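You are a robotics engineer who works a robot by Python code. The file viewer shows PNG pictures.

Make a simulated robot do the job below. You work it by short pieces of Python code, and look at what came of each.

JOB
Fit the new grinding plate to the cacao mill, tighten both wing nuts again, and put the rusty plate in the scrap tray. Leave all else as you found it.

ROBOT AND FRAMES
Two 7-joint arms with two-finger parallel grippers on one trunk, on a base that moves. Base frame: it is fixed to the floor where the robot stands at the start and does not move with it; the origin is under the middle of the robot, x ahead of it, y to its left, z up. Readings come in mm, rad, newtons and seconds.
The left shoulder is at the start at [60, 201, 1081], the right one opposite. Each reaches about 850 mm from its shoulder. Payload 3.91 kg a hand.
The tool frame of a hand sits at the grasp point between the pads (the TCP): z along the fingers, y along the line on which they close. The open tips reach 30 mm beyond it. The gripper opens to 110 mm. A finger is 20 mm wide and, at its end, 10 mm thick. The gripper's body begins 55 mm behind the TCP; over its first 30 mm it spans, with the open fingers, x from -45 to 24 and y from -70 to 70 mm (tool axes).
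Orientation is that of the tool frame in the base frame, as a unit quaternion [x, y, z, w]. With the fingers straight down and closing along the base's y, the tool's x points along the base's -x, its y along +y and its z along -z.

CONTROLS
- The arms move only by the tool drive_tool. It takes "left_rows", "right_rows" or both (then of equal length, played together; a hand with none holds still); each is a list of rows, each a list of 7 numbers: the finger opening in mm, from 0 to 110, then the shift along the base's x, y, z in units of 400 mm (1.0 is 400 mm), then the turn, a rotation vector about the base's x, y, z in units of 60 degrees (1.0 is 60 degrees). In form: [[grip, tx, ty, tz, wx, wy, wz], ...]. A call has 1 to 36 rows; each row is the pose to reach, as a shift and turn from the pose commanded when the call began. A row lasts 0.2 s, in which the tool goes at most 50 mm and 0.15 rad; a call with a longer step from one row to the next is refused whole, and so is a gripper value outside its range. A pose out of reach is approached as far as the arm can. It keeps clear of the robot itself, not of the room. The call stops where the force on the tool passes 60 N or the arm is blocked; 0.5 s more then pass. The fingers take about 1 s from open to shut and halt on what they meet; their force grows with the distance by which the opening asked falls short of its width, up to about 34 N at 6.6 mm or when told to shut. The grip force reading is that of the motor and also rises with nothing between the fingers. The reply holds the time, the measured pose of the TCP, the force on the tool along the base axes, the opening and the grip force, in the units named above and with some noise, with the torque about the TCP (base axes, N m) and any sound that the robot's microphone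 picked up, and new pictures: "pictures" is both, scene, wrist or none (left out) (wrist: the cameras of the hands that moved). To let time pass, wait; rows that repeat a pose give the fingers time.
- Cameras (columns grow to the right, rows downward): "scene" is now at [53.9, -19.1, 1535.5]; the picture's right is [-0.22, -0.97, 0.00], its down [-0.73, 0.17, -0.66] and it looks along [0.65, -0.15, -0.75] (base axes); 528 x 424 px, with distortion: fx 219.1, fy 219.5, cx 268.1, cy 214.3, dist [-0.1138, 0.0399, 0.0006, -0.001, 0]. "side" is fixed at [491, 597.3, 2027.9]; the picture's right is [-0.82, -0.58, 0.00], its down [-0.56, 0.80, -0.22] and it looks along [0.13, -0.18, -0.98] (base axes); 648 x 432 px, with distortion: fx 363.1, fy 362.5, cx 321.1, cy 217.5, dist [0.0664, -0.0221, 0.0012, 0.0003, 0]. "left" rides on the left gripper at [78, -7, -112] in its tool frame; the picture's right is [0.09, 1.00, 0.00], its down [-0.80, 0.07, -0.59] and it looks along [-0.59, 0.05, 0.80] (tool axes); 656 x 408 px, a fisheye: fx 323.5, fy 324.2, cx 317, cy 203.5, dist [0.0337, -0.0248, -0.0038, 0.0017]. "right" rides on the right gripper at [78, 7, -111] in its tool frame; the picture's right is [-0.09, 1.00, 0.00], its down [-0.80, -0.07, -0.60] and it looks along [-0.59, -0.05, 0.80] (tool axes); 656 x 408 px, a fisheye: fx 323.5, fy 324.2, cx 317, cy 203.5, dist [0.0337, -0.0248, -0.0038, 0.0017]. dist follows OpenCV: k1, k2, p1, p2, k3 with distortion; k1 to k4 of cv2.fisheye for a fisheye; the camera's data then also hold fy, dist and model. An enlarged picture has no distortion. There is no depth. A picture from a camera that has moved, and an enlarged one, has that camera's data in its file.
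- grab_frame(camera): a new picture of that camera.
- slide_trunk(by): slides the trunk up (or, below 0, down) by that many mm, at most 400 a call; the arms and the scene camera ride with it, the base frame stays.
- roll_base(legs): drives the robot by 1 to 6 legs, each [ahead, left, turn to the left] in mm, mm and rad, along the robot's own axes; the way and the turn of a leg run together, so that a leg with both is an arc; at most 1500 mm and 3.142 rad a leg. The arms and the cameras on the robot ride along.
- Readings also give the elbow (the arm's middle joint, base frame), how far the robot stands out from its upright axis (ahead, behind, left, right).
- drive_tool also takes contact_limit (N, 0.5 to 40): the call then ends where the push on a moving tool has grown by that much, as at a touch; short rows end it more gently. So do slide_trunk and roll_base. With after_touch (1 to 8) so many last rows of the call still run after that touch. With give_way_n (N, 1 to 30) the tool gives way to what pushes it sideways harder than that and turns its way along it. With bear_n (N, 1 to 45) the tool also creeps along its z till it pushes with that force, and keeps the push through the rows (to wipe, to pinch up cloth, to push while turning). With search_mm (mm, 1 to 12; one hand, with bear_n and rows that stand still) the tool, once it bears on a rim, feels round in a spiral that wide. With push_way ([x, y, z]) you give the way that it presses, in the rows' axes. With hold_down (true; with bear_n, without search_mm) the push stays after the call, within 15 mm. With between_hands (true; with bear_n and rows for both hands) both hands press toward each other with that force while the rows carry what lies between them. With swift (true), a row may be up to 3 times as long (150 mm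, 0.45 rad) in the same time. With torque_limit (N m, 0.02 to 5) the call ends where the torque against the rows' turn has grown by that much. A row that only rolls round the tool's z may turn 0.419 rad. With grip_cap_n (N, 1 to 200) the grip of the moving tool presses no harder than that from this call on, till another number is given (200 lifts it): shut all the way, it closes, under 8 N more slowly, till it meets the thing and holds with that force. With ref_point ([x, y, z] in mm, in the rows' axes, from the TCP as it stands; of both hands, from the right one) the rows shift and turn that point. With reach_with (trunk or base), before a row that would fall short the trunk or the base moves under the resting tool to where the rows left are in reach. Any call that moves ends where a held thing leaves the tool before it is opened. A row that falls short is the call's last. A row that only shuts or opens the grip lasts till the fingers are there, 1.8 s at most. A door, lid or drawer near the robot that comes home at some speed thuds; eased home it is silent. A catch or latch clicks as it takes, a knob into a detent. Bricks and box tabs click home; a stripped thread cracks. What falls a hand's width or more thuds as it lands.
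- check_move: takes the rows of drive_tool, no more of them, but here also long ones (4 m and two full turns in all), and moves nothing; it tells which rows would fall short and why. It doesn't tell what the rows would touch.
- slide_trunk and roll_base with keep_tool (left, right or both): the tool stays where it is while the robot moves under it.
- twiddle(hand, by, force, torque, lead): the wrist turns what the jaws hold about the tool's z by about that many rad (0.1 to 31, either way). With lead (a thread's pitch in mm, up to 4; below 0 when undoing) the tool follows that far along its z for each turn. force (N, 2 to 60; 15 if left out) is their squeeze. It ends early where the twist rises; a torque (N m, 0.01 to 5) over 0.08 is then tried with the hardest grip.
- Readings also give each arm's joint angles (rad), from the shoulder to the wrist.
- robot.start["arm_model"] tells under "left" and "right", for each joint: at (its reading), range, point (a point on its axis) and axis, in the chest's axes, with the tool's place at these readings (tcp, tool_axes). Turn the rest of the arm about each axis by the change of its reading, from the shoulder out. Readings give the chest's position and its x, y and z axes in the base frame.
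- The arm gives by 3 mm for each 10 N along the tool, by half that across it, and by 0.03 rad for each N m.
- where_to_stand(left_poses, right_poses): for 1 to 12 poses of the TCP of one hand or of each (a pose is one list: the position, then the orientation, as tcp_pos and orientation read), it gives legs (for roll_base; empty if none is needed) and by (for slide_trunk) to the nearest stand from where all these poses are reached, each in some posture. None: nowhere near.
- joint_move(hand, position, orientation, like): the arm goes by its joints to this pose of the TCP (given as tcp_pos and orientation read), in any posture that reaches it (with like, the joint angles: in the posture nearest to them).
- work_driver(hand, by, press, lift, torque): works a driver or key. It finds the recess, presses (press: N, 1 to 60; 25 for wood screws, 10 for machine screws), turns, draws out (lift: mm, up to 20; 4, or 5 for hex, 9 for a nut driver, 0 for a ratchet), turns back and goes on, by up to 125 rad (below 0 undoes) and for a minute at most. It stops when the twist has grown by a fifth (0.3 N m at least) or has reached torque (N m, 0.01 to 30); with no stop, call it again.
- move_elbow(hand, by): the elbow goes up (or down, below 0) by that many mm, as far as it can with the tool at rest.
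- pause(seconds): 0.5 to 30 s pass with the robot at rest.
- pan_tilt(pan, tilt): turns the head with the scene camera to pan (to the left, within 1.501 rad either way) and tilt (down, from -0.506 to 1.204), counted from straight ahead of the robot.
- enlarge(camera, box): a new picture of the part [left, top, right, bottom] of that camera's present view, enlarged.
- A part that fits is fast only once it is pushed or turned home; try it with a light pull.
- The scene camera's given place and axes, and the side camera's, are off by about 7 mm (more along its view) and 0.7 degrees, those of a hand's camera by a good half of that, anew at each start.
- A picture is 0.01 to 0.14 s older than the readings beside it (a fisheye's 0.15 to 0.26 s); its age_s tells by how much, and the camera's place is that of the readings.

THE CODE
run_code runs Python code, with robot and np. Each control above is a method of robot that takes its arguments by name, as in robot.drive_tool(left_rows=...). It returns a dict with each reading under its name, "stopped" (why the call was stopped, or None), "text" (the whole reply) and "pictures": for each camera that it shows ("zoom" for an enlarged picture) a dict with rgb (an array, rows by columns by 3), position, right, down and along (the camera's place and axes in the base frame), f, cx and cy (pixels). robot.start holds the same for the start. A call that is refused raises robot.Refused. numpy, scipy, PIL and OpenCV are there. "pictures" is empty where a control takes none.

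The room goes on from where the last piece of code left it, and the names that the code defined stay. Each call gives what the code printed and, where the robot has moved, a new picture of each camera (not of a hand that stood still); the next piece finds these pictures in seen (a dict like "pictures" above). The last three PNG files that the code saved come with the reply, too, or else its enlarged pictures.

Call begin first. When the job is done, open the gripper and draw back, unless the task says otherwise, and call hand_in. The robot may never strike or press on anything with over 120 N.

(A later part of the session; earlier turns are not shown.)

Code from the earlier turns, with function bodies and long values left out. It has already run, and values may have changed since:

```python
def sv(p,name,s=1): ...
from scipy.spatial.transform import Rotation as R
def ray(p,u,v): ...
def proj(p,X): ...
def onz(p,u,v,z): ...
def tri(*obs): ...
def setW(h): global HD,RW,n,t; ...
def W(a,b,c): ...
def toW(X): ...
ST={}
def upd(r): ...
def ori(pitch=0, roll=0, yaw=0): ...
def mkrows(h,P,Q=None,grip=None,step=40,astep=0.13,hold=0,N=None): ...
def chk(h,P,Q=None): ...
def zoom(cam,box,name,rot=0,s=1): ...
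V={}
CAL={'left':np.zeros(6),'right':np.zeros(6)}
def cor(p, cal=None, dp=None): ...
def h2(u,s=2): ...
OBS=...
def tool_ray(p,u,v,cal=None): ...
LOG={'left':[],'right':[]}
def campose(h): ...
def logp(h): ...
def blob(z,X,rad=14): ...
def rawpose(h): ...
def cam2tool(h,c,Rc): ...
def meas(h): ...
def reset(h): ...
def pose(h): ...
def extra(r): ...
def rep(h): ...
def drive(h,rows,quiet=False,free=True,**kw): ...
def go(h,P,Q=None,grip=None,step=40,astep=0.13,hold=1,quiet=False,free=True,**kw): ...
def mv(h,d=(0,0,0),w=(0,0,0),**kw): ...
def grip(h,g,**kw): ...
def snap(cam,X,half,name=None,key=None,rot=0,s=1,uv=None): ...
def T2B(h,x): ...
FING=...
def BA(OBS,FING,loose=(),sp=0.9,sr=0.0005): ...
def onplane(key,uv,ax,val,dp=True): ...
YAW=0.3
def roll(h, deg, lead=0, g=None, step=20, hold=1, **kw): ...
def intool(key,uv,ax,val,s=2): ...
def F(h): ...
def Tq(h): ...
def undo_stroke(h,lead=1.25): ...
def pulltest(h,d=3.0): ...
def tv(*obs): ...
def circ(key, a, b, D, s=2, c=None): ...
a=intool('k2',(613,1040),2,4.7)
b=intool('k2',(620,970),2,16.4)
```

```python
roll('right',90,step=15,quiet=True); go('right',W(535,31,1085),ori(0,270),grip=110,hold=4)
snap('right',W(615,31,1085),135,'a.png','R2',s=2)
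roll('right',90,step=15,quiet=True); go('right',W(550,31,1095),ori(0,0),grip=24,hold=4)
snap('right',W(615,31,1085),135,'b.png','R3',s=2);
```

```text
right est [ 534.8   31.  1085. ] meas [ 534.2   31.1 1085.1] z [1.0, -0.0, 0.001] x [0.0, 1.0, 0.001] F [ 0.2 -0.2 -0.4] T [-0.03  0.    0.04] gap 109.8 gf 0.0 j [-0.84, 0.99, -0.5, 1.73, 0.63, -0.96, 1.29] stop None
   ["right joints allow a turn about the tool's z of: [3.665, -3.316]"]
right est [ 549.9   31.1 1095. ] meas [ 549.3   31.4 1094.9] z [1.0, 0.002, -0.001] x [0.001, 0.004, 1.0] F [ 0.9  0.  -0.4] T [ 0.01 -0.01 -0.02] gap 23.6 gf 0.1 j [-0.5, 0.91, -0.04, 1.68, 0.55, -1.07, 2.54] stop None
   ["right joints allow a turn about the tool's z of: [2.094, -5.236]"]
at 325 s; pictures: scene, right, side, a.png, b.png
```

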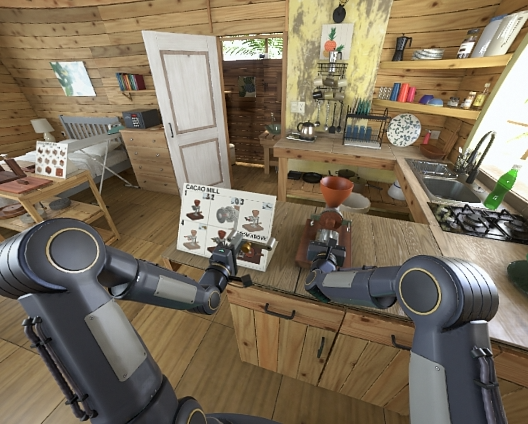

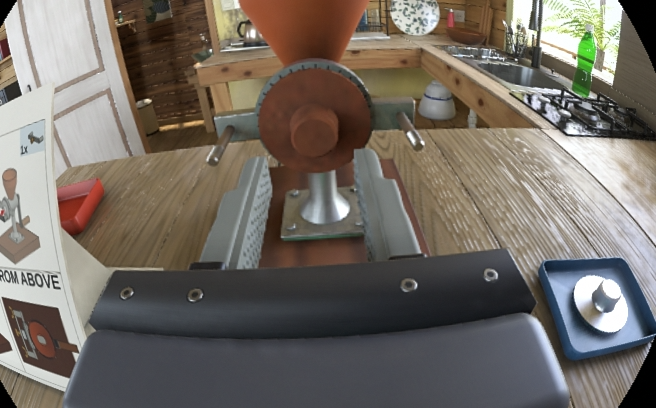

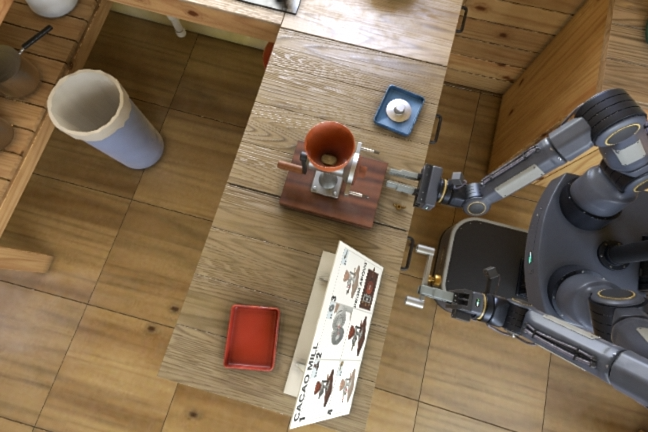

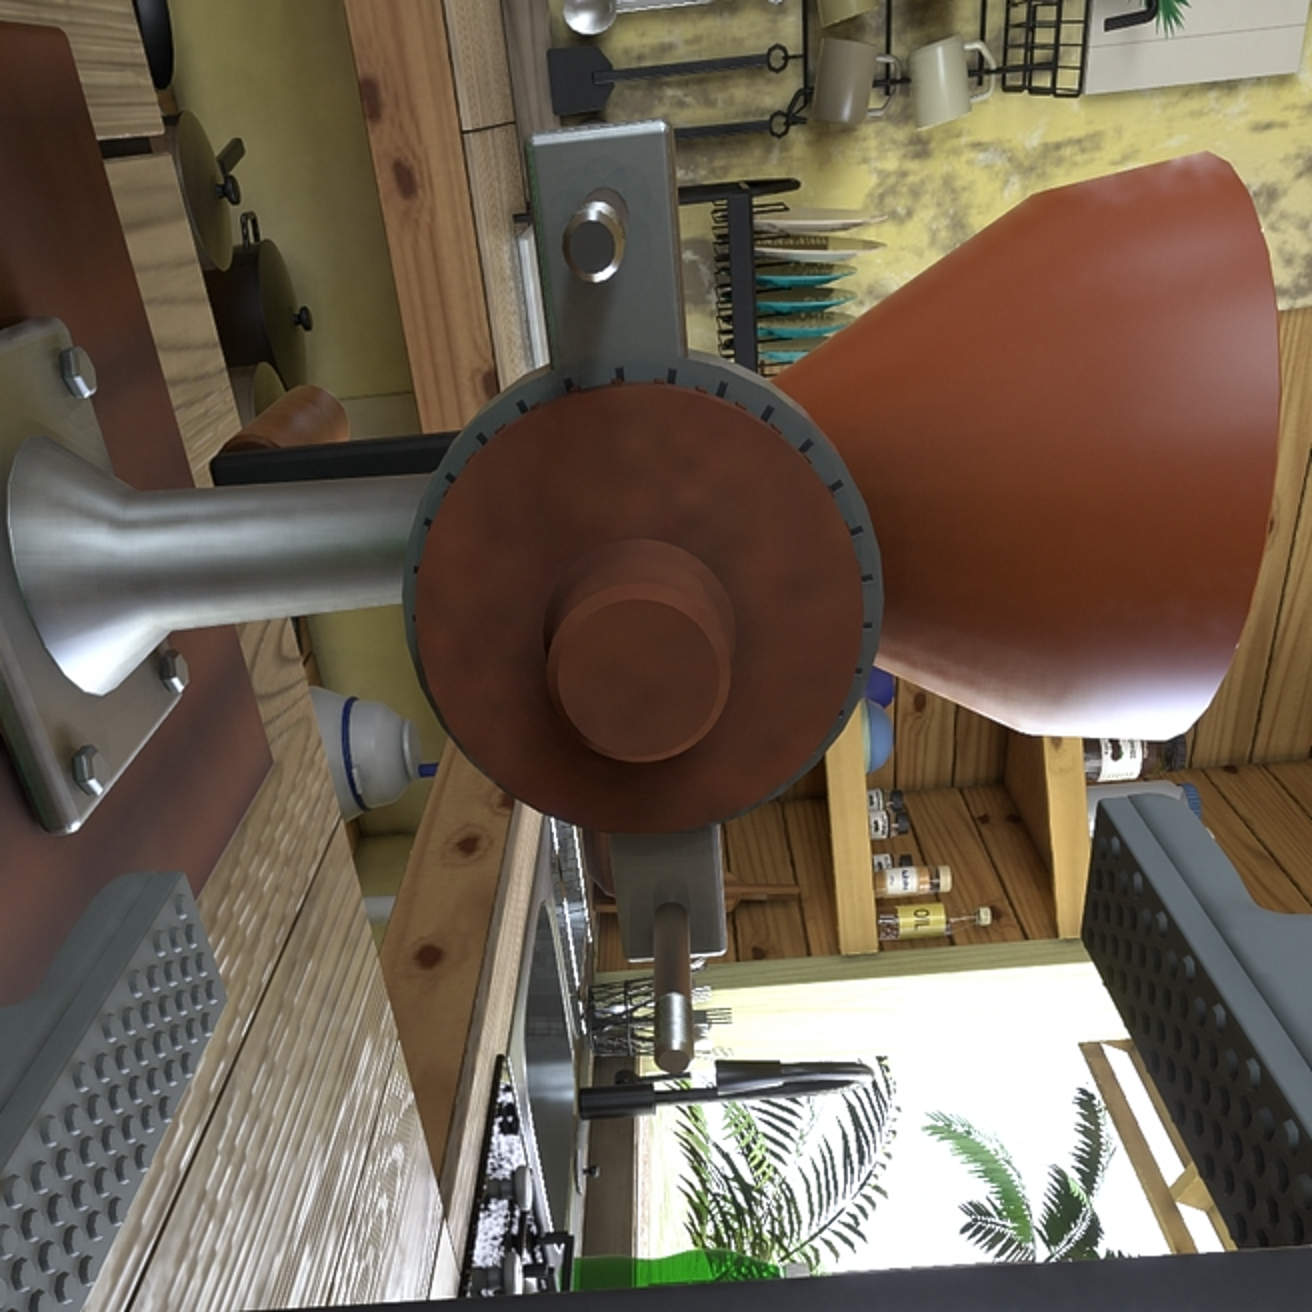

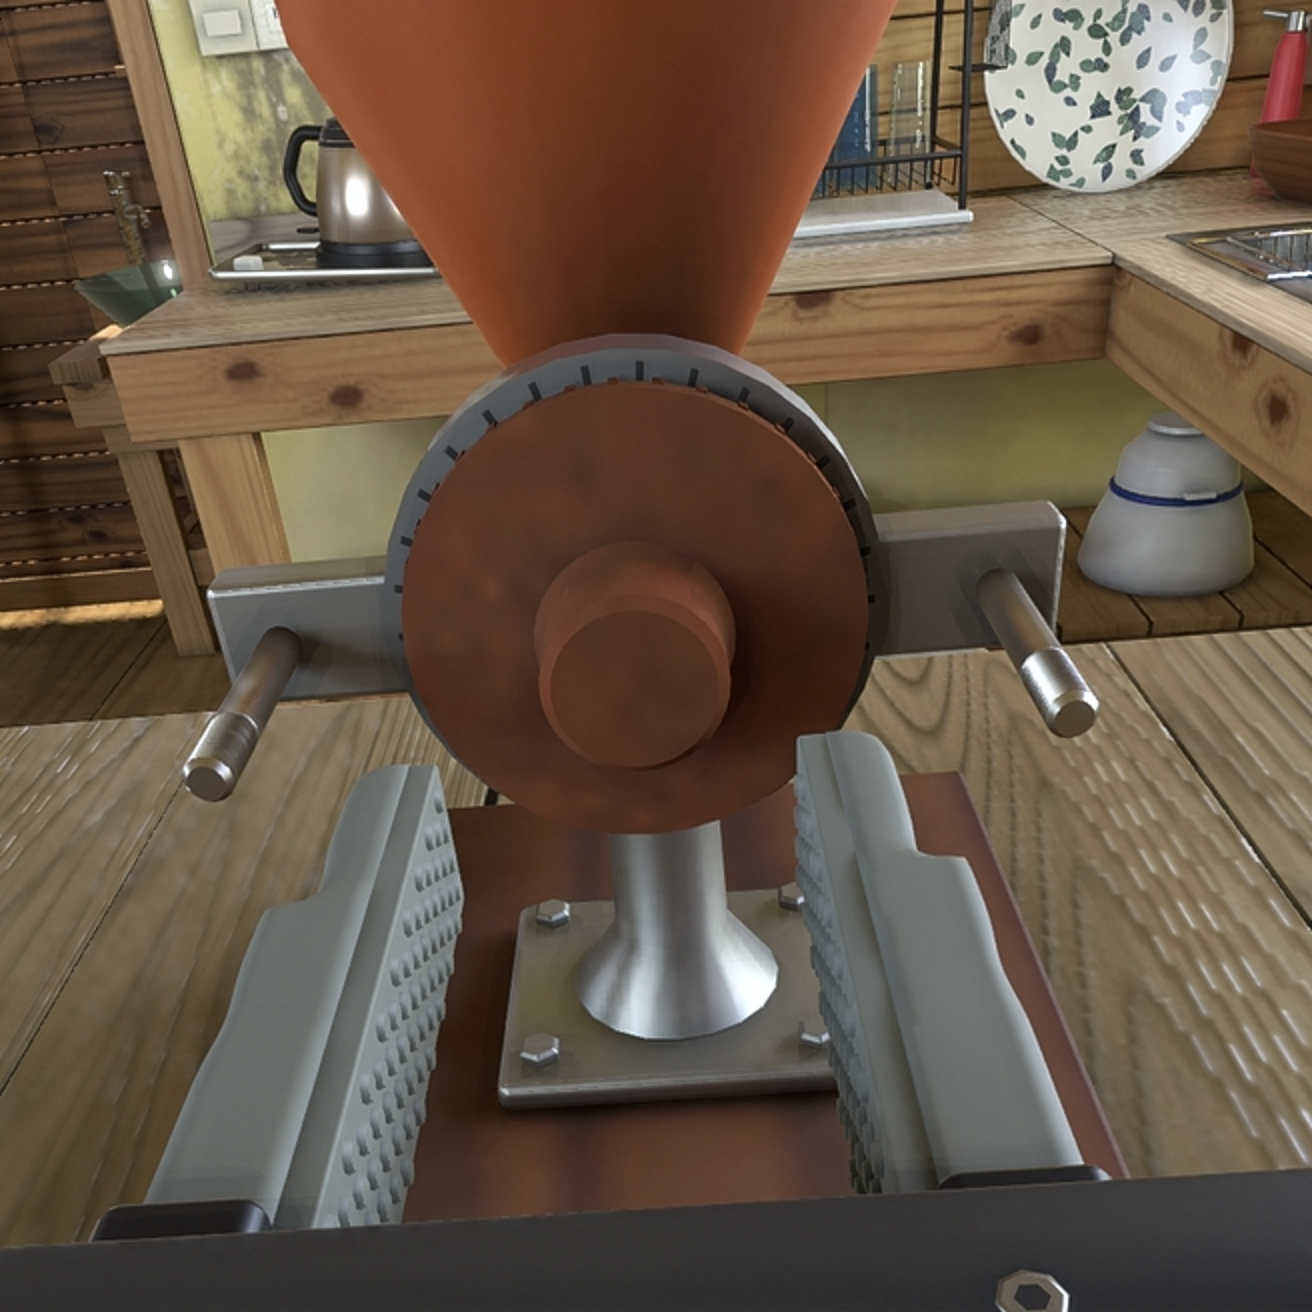

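```python
OBS['R1']=dict(SR=(224,775),SL=(1072,706),H=(641,681))
OBS['R2']=dict(SL=(591,248),SR=(674,1057),H=(638,678))
OBS['R3']=dict(SL=(207,783),SR=(1075,718),H=(634,689))
for v in OBS:
    for k in('BL','FL','FR','BR'): OBS[v].pop(k,None)
FING+=[('R1',(372,849),(1,-1),59.7),('R1',(403,980),(-1,-1),59.7),('R1',(877,808),(1,1),59.7),
('R2',(184,873),(1,-1),109.8),('R2',(226,1000),(-1,-1),109.8),('R2',(1099,801),(1,1),109.8),('R2',(1082,935),(-1,1),109.8)]
c,PT,DP=BA(OBS,FING,loose=('L1',)); print(np.mean([l[0] for l in LOG['right']],0),R.from_quat([l[1].as_quat() for l in LOG['right']]).mean().as_euler('ZYZ',degrees=True))
print(np.mean([l[0] for l in LOG['left']],0),R.from_quat([l[1].as_quat() for l in LOG['left']]).mean().as_euler('ZYZ',degrees=True))
```

```text
left [ 1.72 -2.96  2.9 ] [0.06 0.08 0.13]
right [3.78 1.94 2.02] [-0.17  0.08 -0.29]
sd [0.56 0.42 0.57] [0.13 0.21 0.1 ] [0.75 0.72 0.66] [0.22 0.28 0.14] finger [ 9.59  0.86 29.95]
L1 [-0.25  0.43 -0.79] [0.01 0.   0.  ]
L2 [ 0.44 -0.28 -0.11] [-0.01  0.   -0.  ]
L3 [0.32 0.27 0.53] [ 0.01 -0.   -0.  ]
L4 [-0.15  0.81 -1.39] [ 0.02  0.   -0.01]
L5 [ 0.27  0.25 -0.68] [-0.01  0.    0.  ]
L6 [-0.86 -1.04  0.47] [-0.01  0.    0.  ]
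F60 [0.16 0.3  0.3 ] [ 0. -0.  0.]
R1 [ 0.49 -0.11  0.32] [ 0. -0.  0.]
R2 [-0.23 -0.22  0.21] [-0. -0. -0.]
R3 [-0.38 -0.09  0.54] [-0.01 -0.    0.  ]
H [ 640.56   31.56 1084.19] [1.06 0.45 0.39]
K [ 600.88   31.37 1084.61] [0.73 0.37 0.35]
SL [ 616.95   97.53 1084.63] [0.74 0.51 0.35]
SR [ 618.21  -34.83 1084.97] [0.89 0.36 0.36]
chi2 62.09035963355159 82
[  78.34    7.09 -111.17] [-174.87   36.48  -90.02]
[  78.44   -7.15 -111.97] [174.92  36.48 -89.98]
at 325 s; pictures: none, as the robot has not moved
```

```python
CAL['left']=c['left'].copy(); CAL['right']=c['right'].copy()
print(onplane('R3',(538,680),0,643),onplane('R3',(731,668),0,643),onplane('R3',(636,541),2,1084.3+16.5),onplane('R3',(636,385),2,1084.3+42))
print(onplane('R3',(403,612),0,662),onplane('R3',(868,590),0,662))
go('right',W(560,31.5,1084.3),ori(0,0,YAW),grip=50,quiet=True); roll('right',-90,step=15,quiet=True)
go('right',W(600,31.5,1084.3),ori(0,270,YAW),step=15,quiet=True)
go('right',W(623,31.5,1084.3),ori(0,270,YAW),step=4,contact_limit=5)
snap('right',T2B('right',[0,0,25]),110,'a.png','h1',s=2); zoom('side',[335,140,425,210],'b.png',s=1.5);
```

```text
[ 643.     47.65 1086.05] [ 643.     15.34 1085.62] [ 664.49   30.03 1100.8 ] [ 663.75   27.89 1126.3 ]
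[ 662.     72.17 1092.32] [ 662.     -9.9  1089.77]
right est [ 623.    31.4 1084.3] meas [ 622.9   30.9 1084. ] z [1.0, 0.0, 0.0] x [-0.0, 1.0, -0.001] F [-0.4 -1.2  0.3] T [ 0.01  0.02 -0.02] gap 49.6 gf 0.0 j [-0.72, 1.12, -0.54, 1.39, 0.62, -0.75, 1.26] stop None
   ["right joints allow a turn about the tool's z of: [3.665, -6.283]"]
at 330 s; pictures: scene, right, side, a.png, b.png
```

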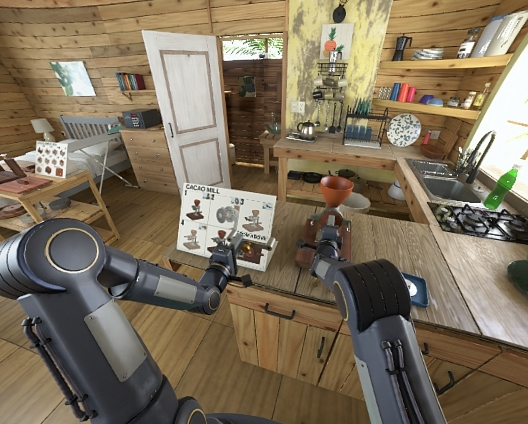

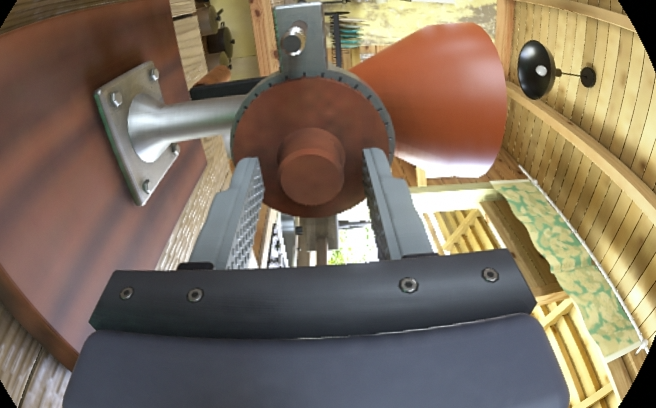

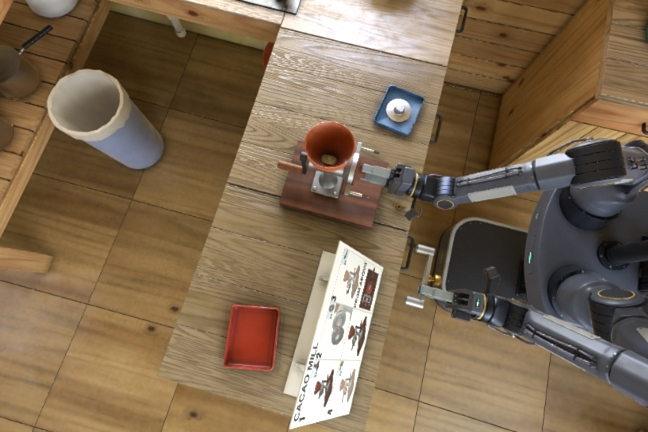

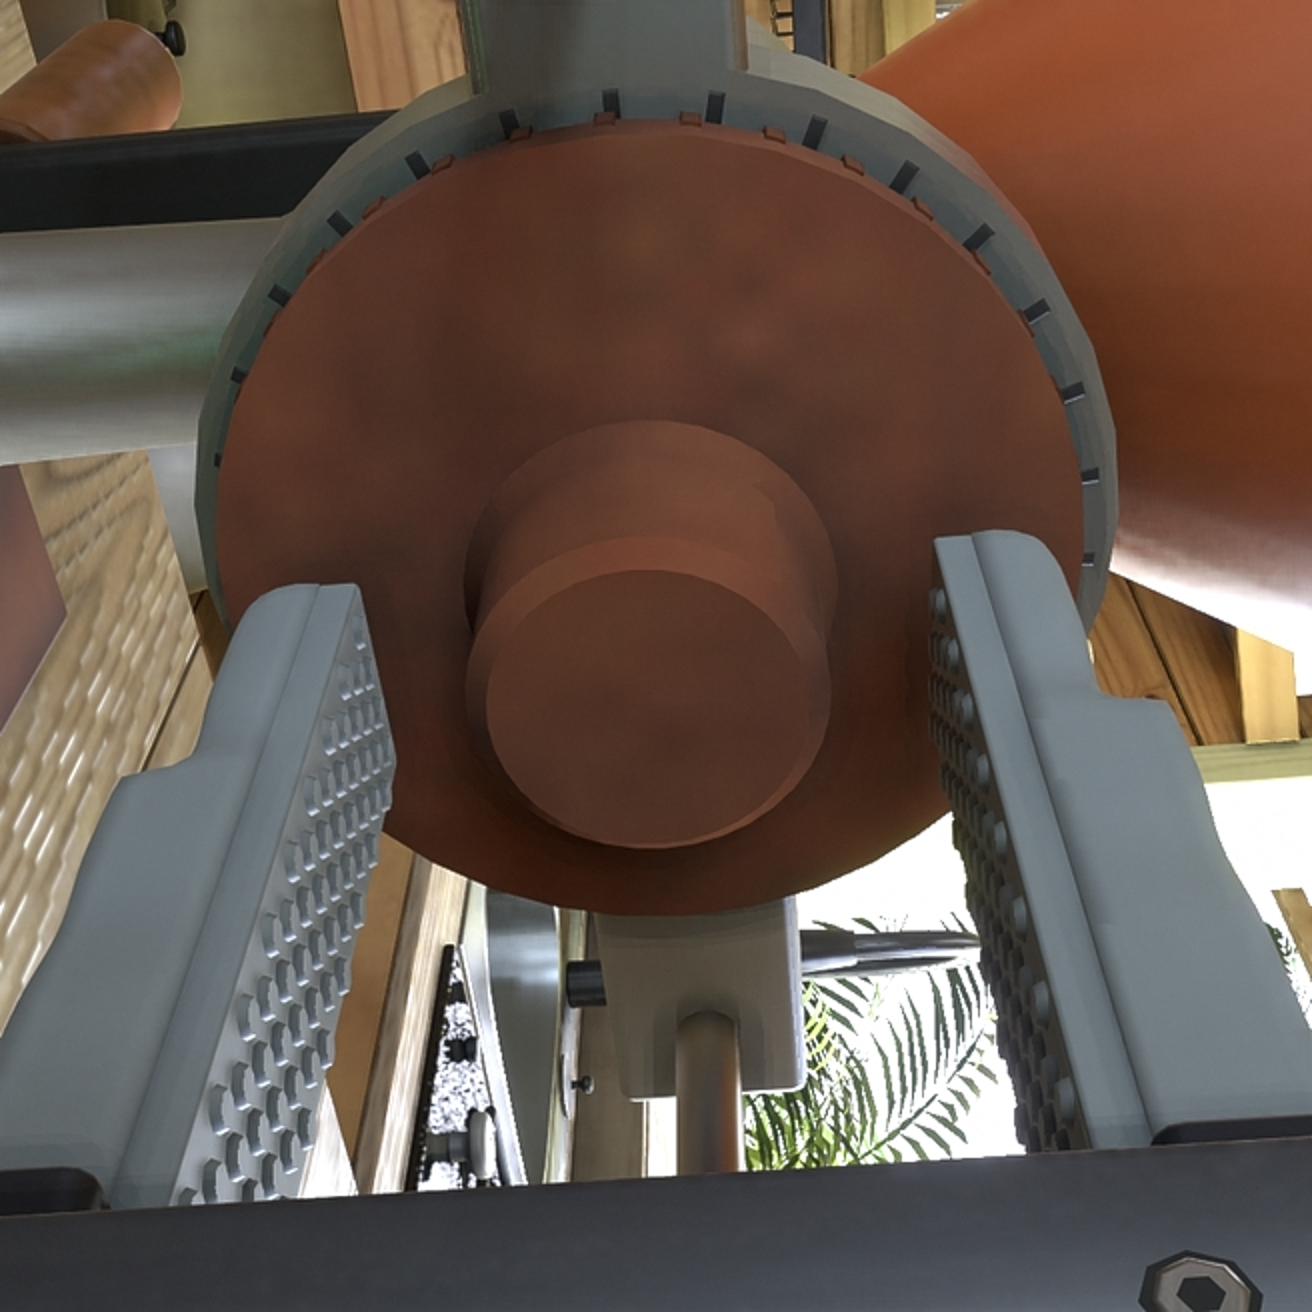

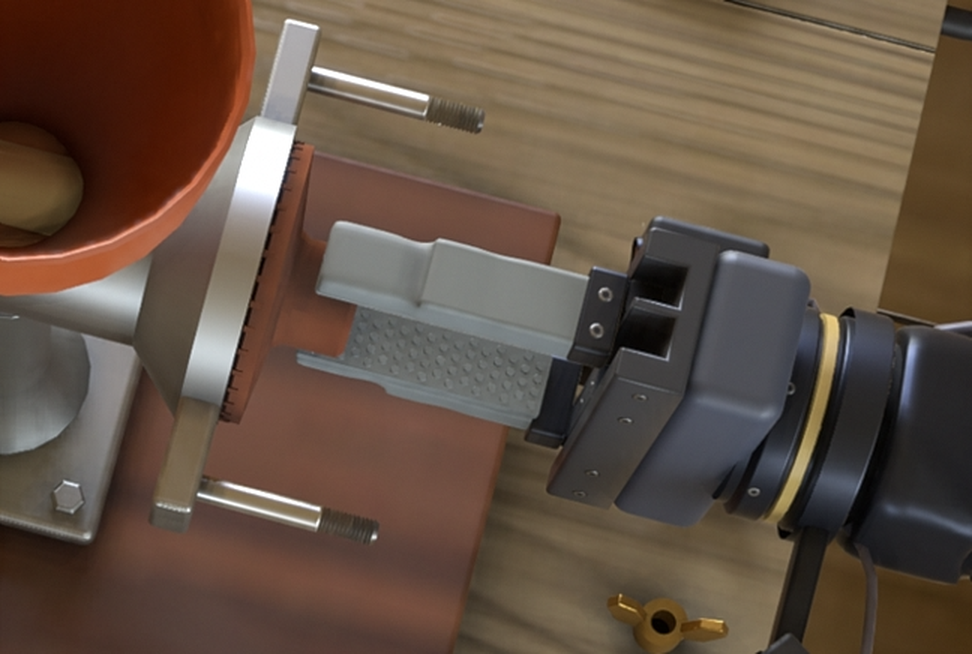

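```python
a=intool('h1',(647,708),2,17.5); print(a)
mv('right',(2,0,0),free=False,quiet=True)
grip('right',0); PL0=(pose('right')[0].copy(),pose('right')[1])
snap('right',T2B('right',[0,0,25]),110,None,'old_on')
for i in range(4): 
    r=mv('right',(-7,0,0),step=2,free=False,hold=3,contact_limit=15)
    if r['stopped']: break
snap('right',T2B('right',[0,0,25]),110,'a.png','old_off',s=1.5); zoom('side',[335,140,425,210],'b.png',s=1.5);
```

```text
[ 2.28 -0.2  17.5 ]
right est [ 625.    31.4 1084.3] meas [ 625.5   31.1 1084.4] z [1.0, 0.001, -0.005] x [-0.001, 1.0, -0.004] F [-0.2 -1.1 -0.5] T [ 0.02  0.1  -0.02] gap 31.7 gf 33.9 j [-0.71, 1.13, -0.54, 1.37, 0.63, -0.74, 1.25] stop None
   ["right joints allow a turn about the tool's z of: [3.665, -6.283]"]
right est [ 618.    31.4 1084.3] meas [ 617.6   31.7 1084.6] z [1.0, 0.002, -0.007] x [-0.002, 1.0, -0.004] F [ 0.3 -0.4 -0.4] T [0.01 0.1  0.01] gap 31.7 gf 33.9 j [-0.72, 1.11, -0.54, 1.4, 0.63, -0.76, 1.25] stop None
   ["right joints allow a turn about the tool's z of: [3.665, -6.283]"]
right est [ 611.    31.4 1084.3] meas [ 610.3   30.3 1084.2] z [1.0, 0.001, -0.007] x [-0.001, 1.0, -0.003] F [ 0.6 -0.6  0.4] T [0.02 0.1  0.  ] gap 31.7 gf 33.9 j [-0.74, 1.1, -0.53, 1.44, 0.62, -0.77, 1.26] stop None
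   ["right joints allow a turn about the tool's z of: [3.665, -6.283]"]
right est [ 604.    31.4 1084.3] meas [ 603.5   31.4 1085.2] z [1.0, 0.002, -0.007] x [-0.002, 1.0, -0.005] F [-0.4  0.4 -0.3] T [-0.    0.12 -0.01] gap 31.7 gf 34.0 j [-0.74, 1.09, -0.53, 1.46, 0.62, -0.79, 1.26] stop None
   ["right joints allow a turn about the tool's z of: [3.665, -6.283]"]
right est [ 597.    31.4 1084.3] meas [ 597.    31.8 1084. ] z [1.0, 0.001, -0.009] x [-0.001, 1.0, -0.004] F [-0.1  0.1  1.3] T [-0.02  0.13 -0.02] gap 31.7 gf 34.4 j [-0.77, 1.08, -0.55, 1.49, 0.62, -0.8, 1.28] stop None
   ["right joints allow a turn about the tool's z of: [3.665, -6.283]"]
at 338 s; pictures: scene, right, side, a.png, b.png
```

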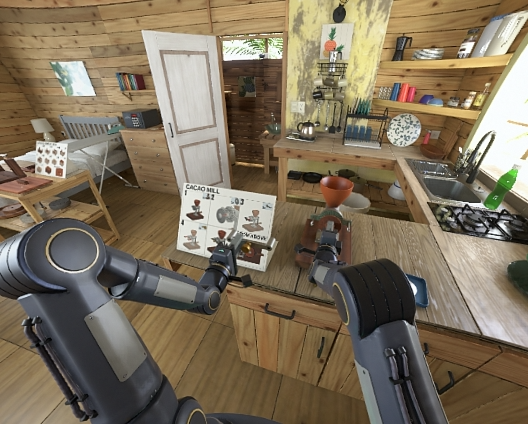

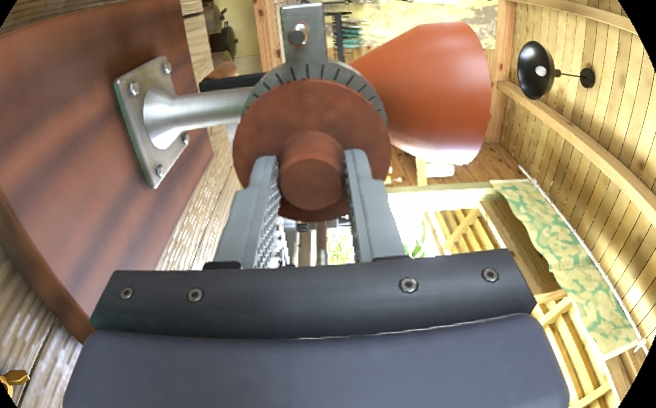

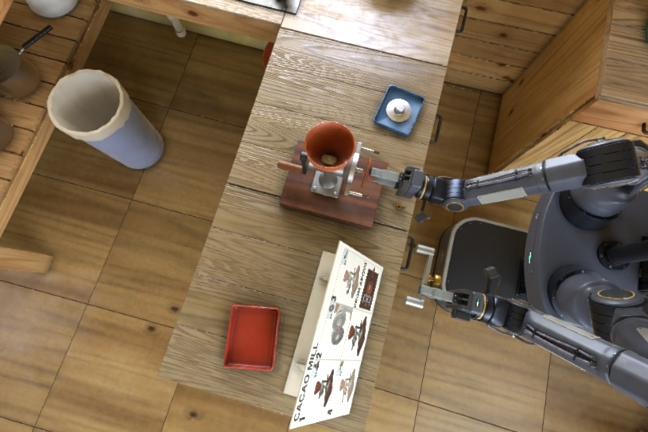

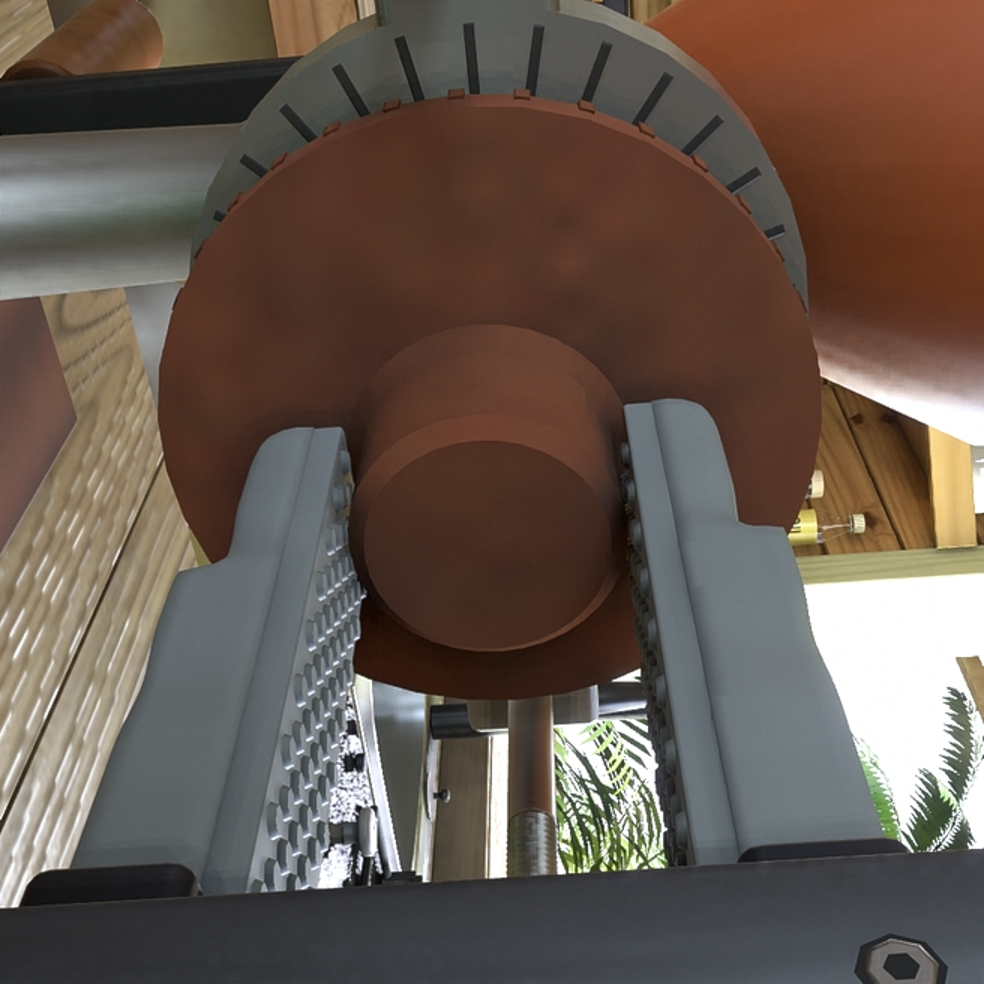

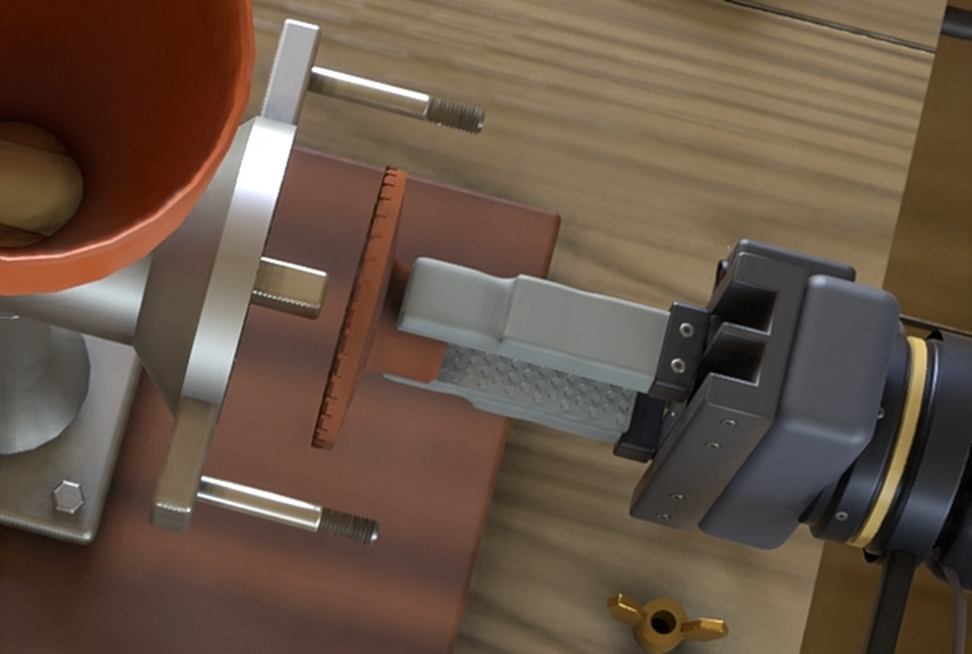

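```python
mv('right',(-80,0,0),step=20,free=False,quiet=True)
go('right',W(480,-120,1085),ori(0,180),step=30,quiet=True)
chk('right',W(515,-145,990),ori(90,180))
go('right',W(505,-145,1020),ori(90,180),step=30,quiet=True)
go('right',W(520,-145,965),ori(90,180),step=20)
zoom('side',[350,80,450,200],'b.png',s=1.5);
```

```text
every row is in reach
right est [ 519.8 -145.3  964.9] meas [ 518.6 -146.7  964.1] z [0.003, -0.002, -1.0] x [-1.0, 0.005, -0.003] F [-0.   1.1  0.7] T [-0.01  0.03 -0.03] gap 31.7 gf 33.8 j [-0.22, 0.96, -0.26, 1.03, -0.15, 1.19, 0.13] stop None
   ["right joints allow a turn about the tool's z of: [3.316, -3.491]"]
at 347 s; pictures: scene, right, side, b.png
```

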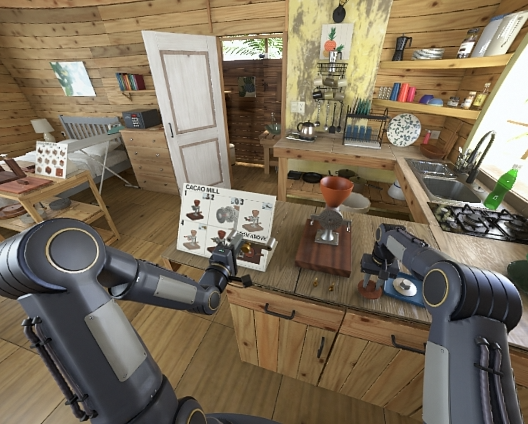

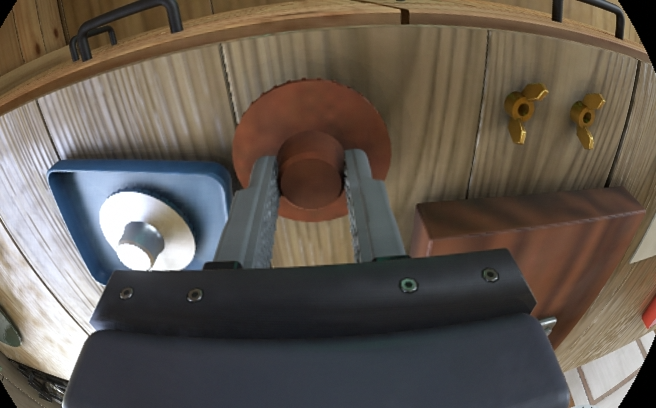

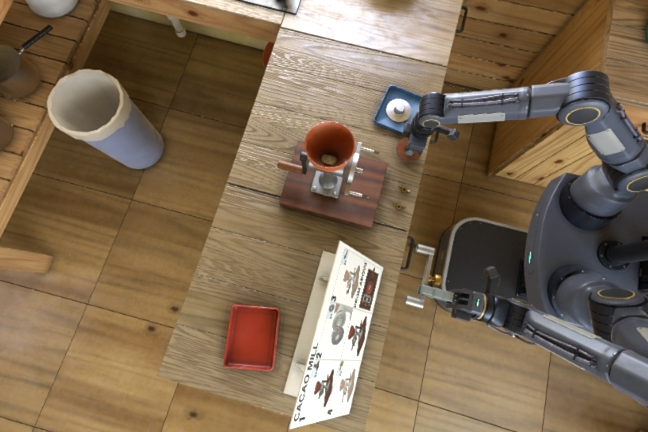

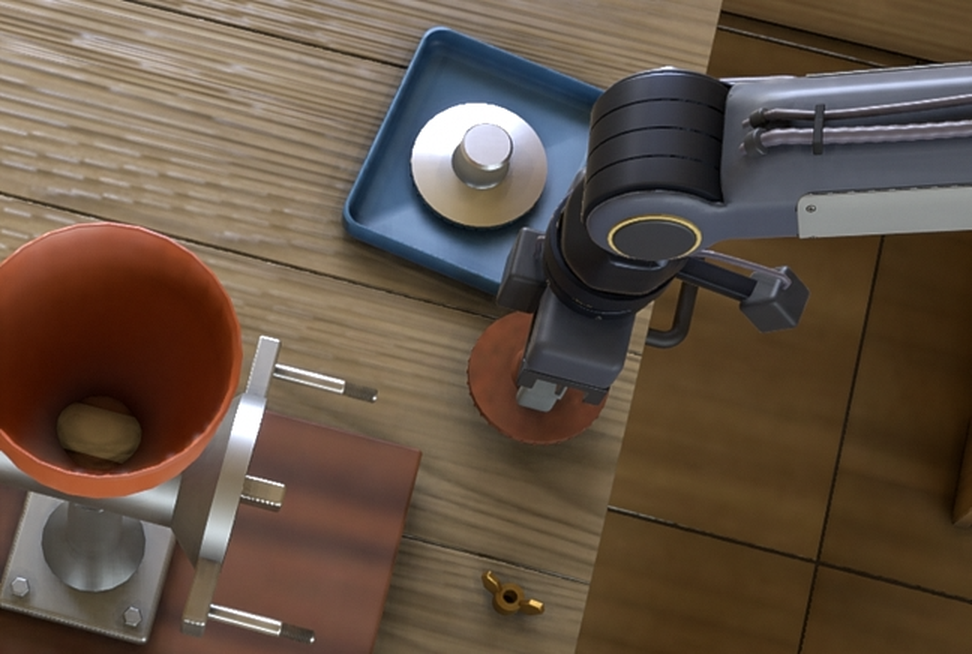

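```python
go('right',W(520,-145,932),ori(90,180),step=1.5,contact_limit=4,free=False)
print(toW(pose('right')[0]))
if ST['stopped']:
    mv('right',(0,0,-0.6),free=False,hold=3)
    OLD=(pose('right')[0].copy(),pose('right')[1])
    grip('right',52,quiet=True)
    snap('right',T2B('right',[0,0,25]),110,'a.png','old_down',s=1)
    mv('right',(0,0,70),step=15,quiet=True)
    go('right',W(500,-60,1070),ori(40,180),quiet=True)
    go('right',W(560,31.5,1112),ori(22,180),grip=60,hold=3)
    snap('right',W(650,31.5,1085),55,'b.png','S1',s=2)
```

```text
right est [ 520.5 -145.   939.3] meas [ 520.5 -145.   939.3] z [0.0, -0.002, -1.0] x [-1.0, -0.003, -0.0] F [-0.1 -1.5  0.9] T [0.07 0.03 0.  ] gap 31.7 gf 34.0 j [-0.21, 1.0, -0.26, 1.04, -0.15, 1.14, 0.13] stop stopped in row 21 (right hand): the force on the tool changed by as much as was asked; the commanded pose now lies on the row's line, as far along as the tool got
   ["right joints allow a turn about the tool's z of: [3.316, -3.491]", "stopped in row 21 (right hand): the force on the tool changed by as much as was asked; the commanded pose now lies on the row's line, as far along as the tool got"]
[ 520.52 -144.99  939.31]
right est [ 520.5 -145.   938.7] meas [ 520.2 -145.   939.3] z [0.001, -0.001, -1.0] x [-1.0, -0.003, -0.001] F [1.7 0.5 1.8] T [-0.13 -0.08  0.02] gap 31.7 gf 34.2 j [-0.21, 1.0, -0.26, 1.04, -0.15, 1.14, 0.13] stop None
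   ["right joints allow a turn about the tool's z of: [3.316, -3.491]"]
right est [ 560.    31.4 1112. ] meas [ 560.1   31.  1111.9] z [0.928, 0.002, -0.373] x [-0.373, 0.004, -0.928] F [ 0.7  0.1 -0.4] T [-0.   -0.01  0.04] gap 59.6 gf 0.1 j [-1.16, 1.14, -1.15, 1.53, -0.32, -0.05, 1.02] stop None
   ["right joints allow a turn about the tool's z of: [4.014, -5.76]"]
at 360 s; pictures: scene, right, side, a.png, b.png
```

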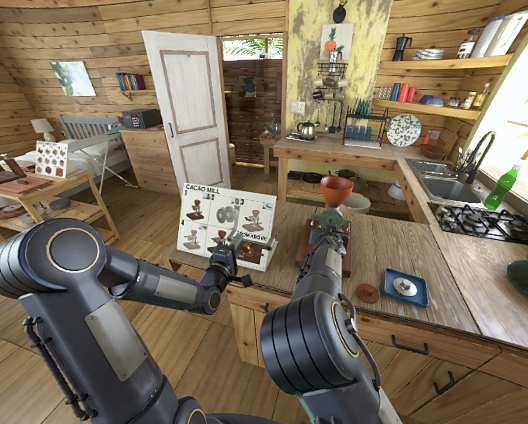

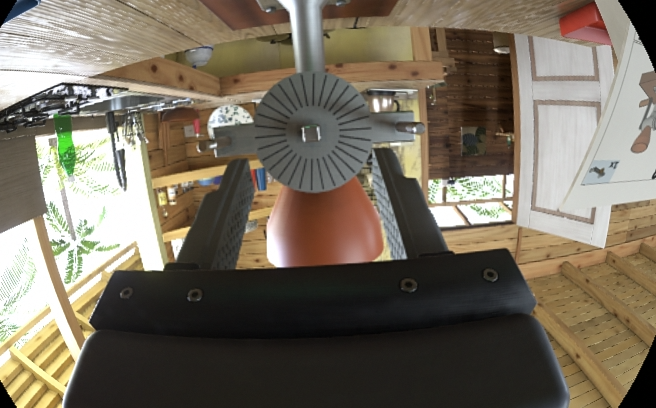

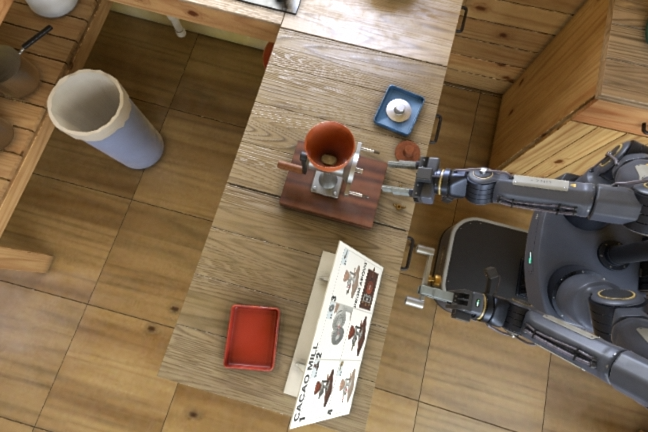

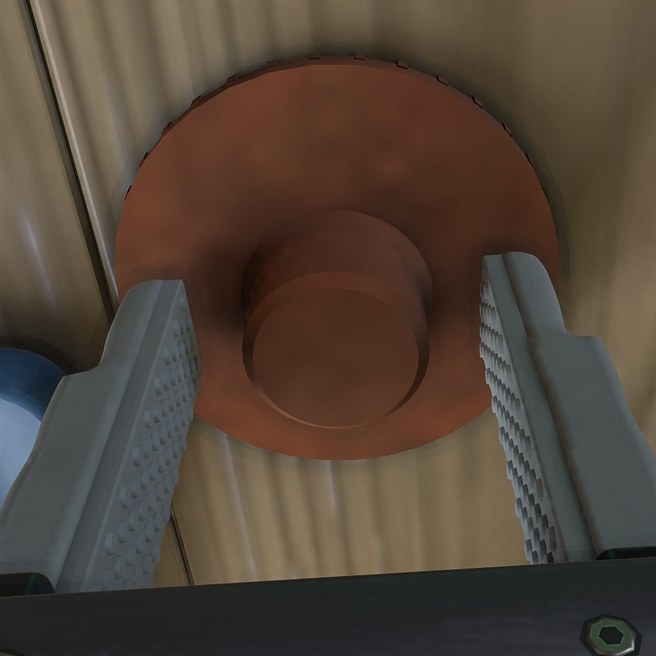

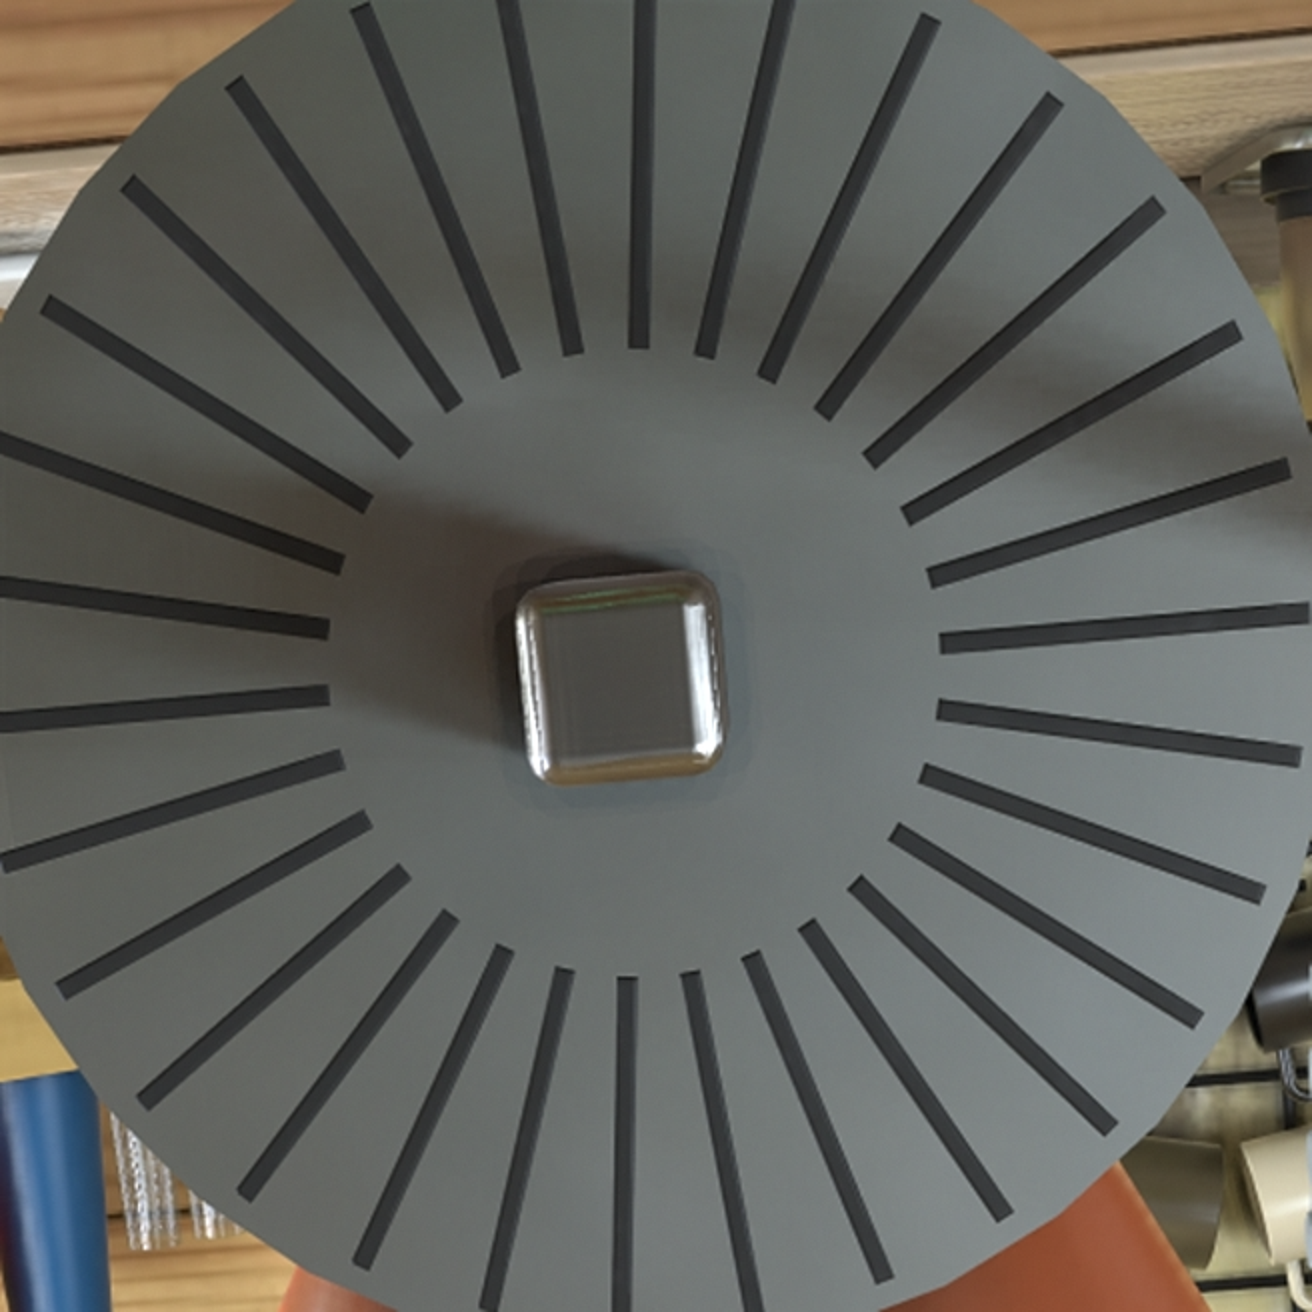

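```python
E=[((560,580),(680,570)),((565,785),(690,775)),((516,620),(526,750)),((721,610),(727,735))]
for a,b in E:
    A,B=onplane('S1',a,0,651,False),onplane('S1',b,0,651,False); d=B-A; print(A,B,np.degrees(np.arctan2(d[2],d[1])))
print(onplane('S1',(621,680),0,649,False), onplane('S1',(633,663),0,669,False))
go('right',W(500,-80,1080),ori(40,180),quiet=True)
go('right',W(560,-285,1010),ori(90,180),quiet=True)
go('right',W(577,-285,975),ori(90,180),grip=52,hold=3)
snap('right',W(577,-285,915),100,'a.png','N1',s=2);
```

```text
[ 651.     26.29 1078.37] [ 651.     33.47 1078.38] 0.13329083979550196
[ 651.     25.49 1090.38] [ 651.     33.07 1090.4 ] 0.16914180669305331
[ 651.     23.45 1080.46] [ 651.     23.33 1088.12] 90.89593015173405
[ 651.     35.72 1080.9 ] [ 651.     35.49 1088.22] 91.78624831357395
[ 649.    29.5 1084.4] [ 669.     29.43 1084.09]
right est [ 577.  -285.   974.8] meas [ 576.8 -284.9  973.9] z [-0.002, 0.003, -1.0] x [-1.0, 0.002, 0.002] F [ 0.5 -0.4 -0.7] T [-0.02 -0.    0.  ] gap 51.7 gf 0.1 j [0.08, 1.16, -0.18, 0.44, -0.18, 1.5, -0.14] stop None
   ["right joints allow a turn about the tool's z of: [3.142, -2.967]"]
at 365 s; pictures: scene, right, side, a.png
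```

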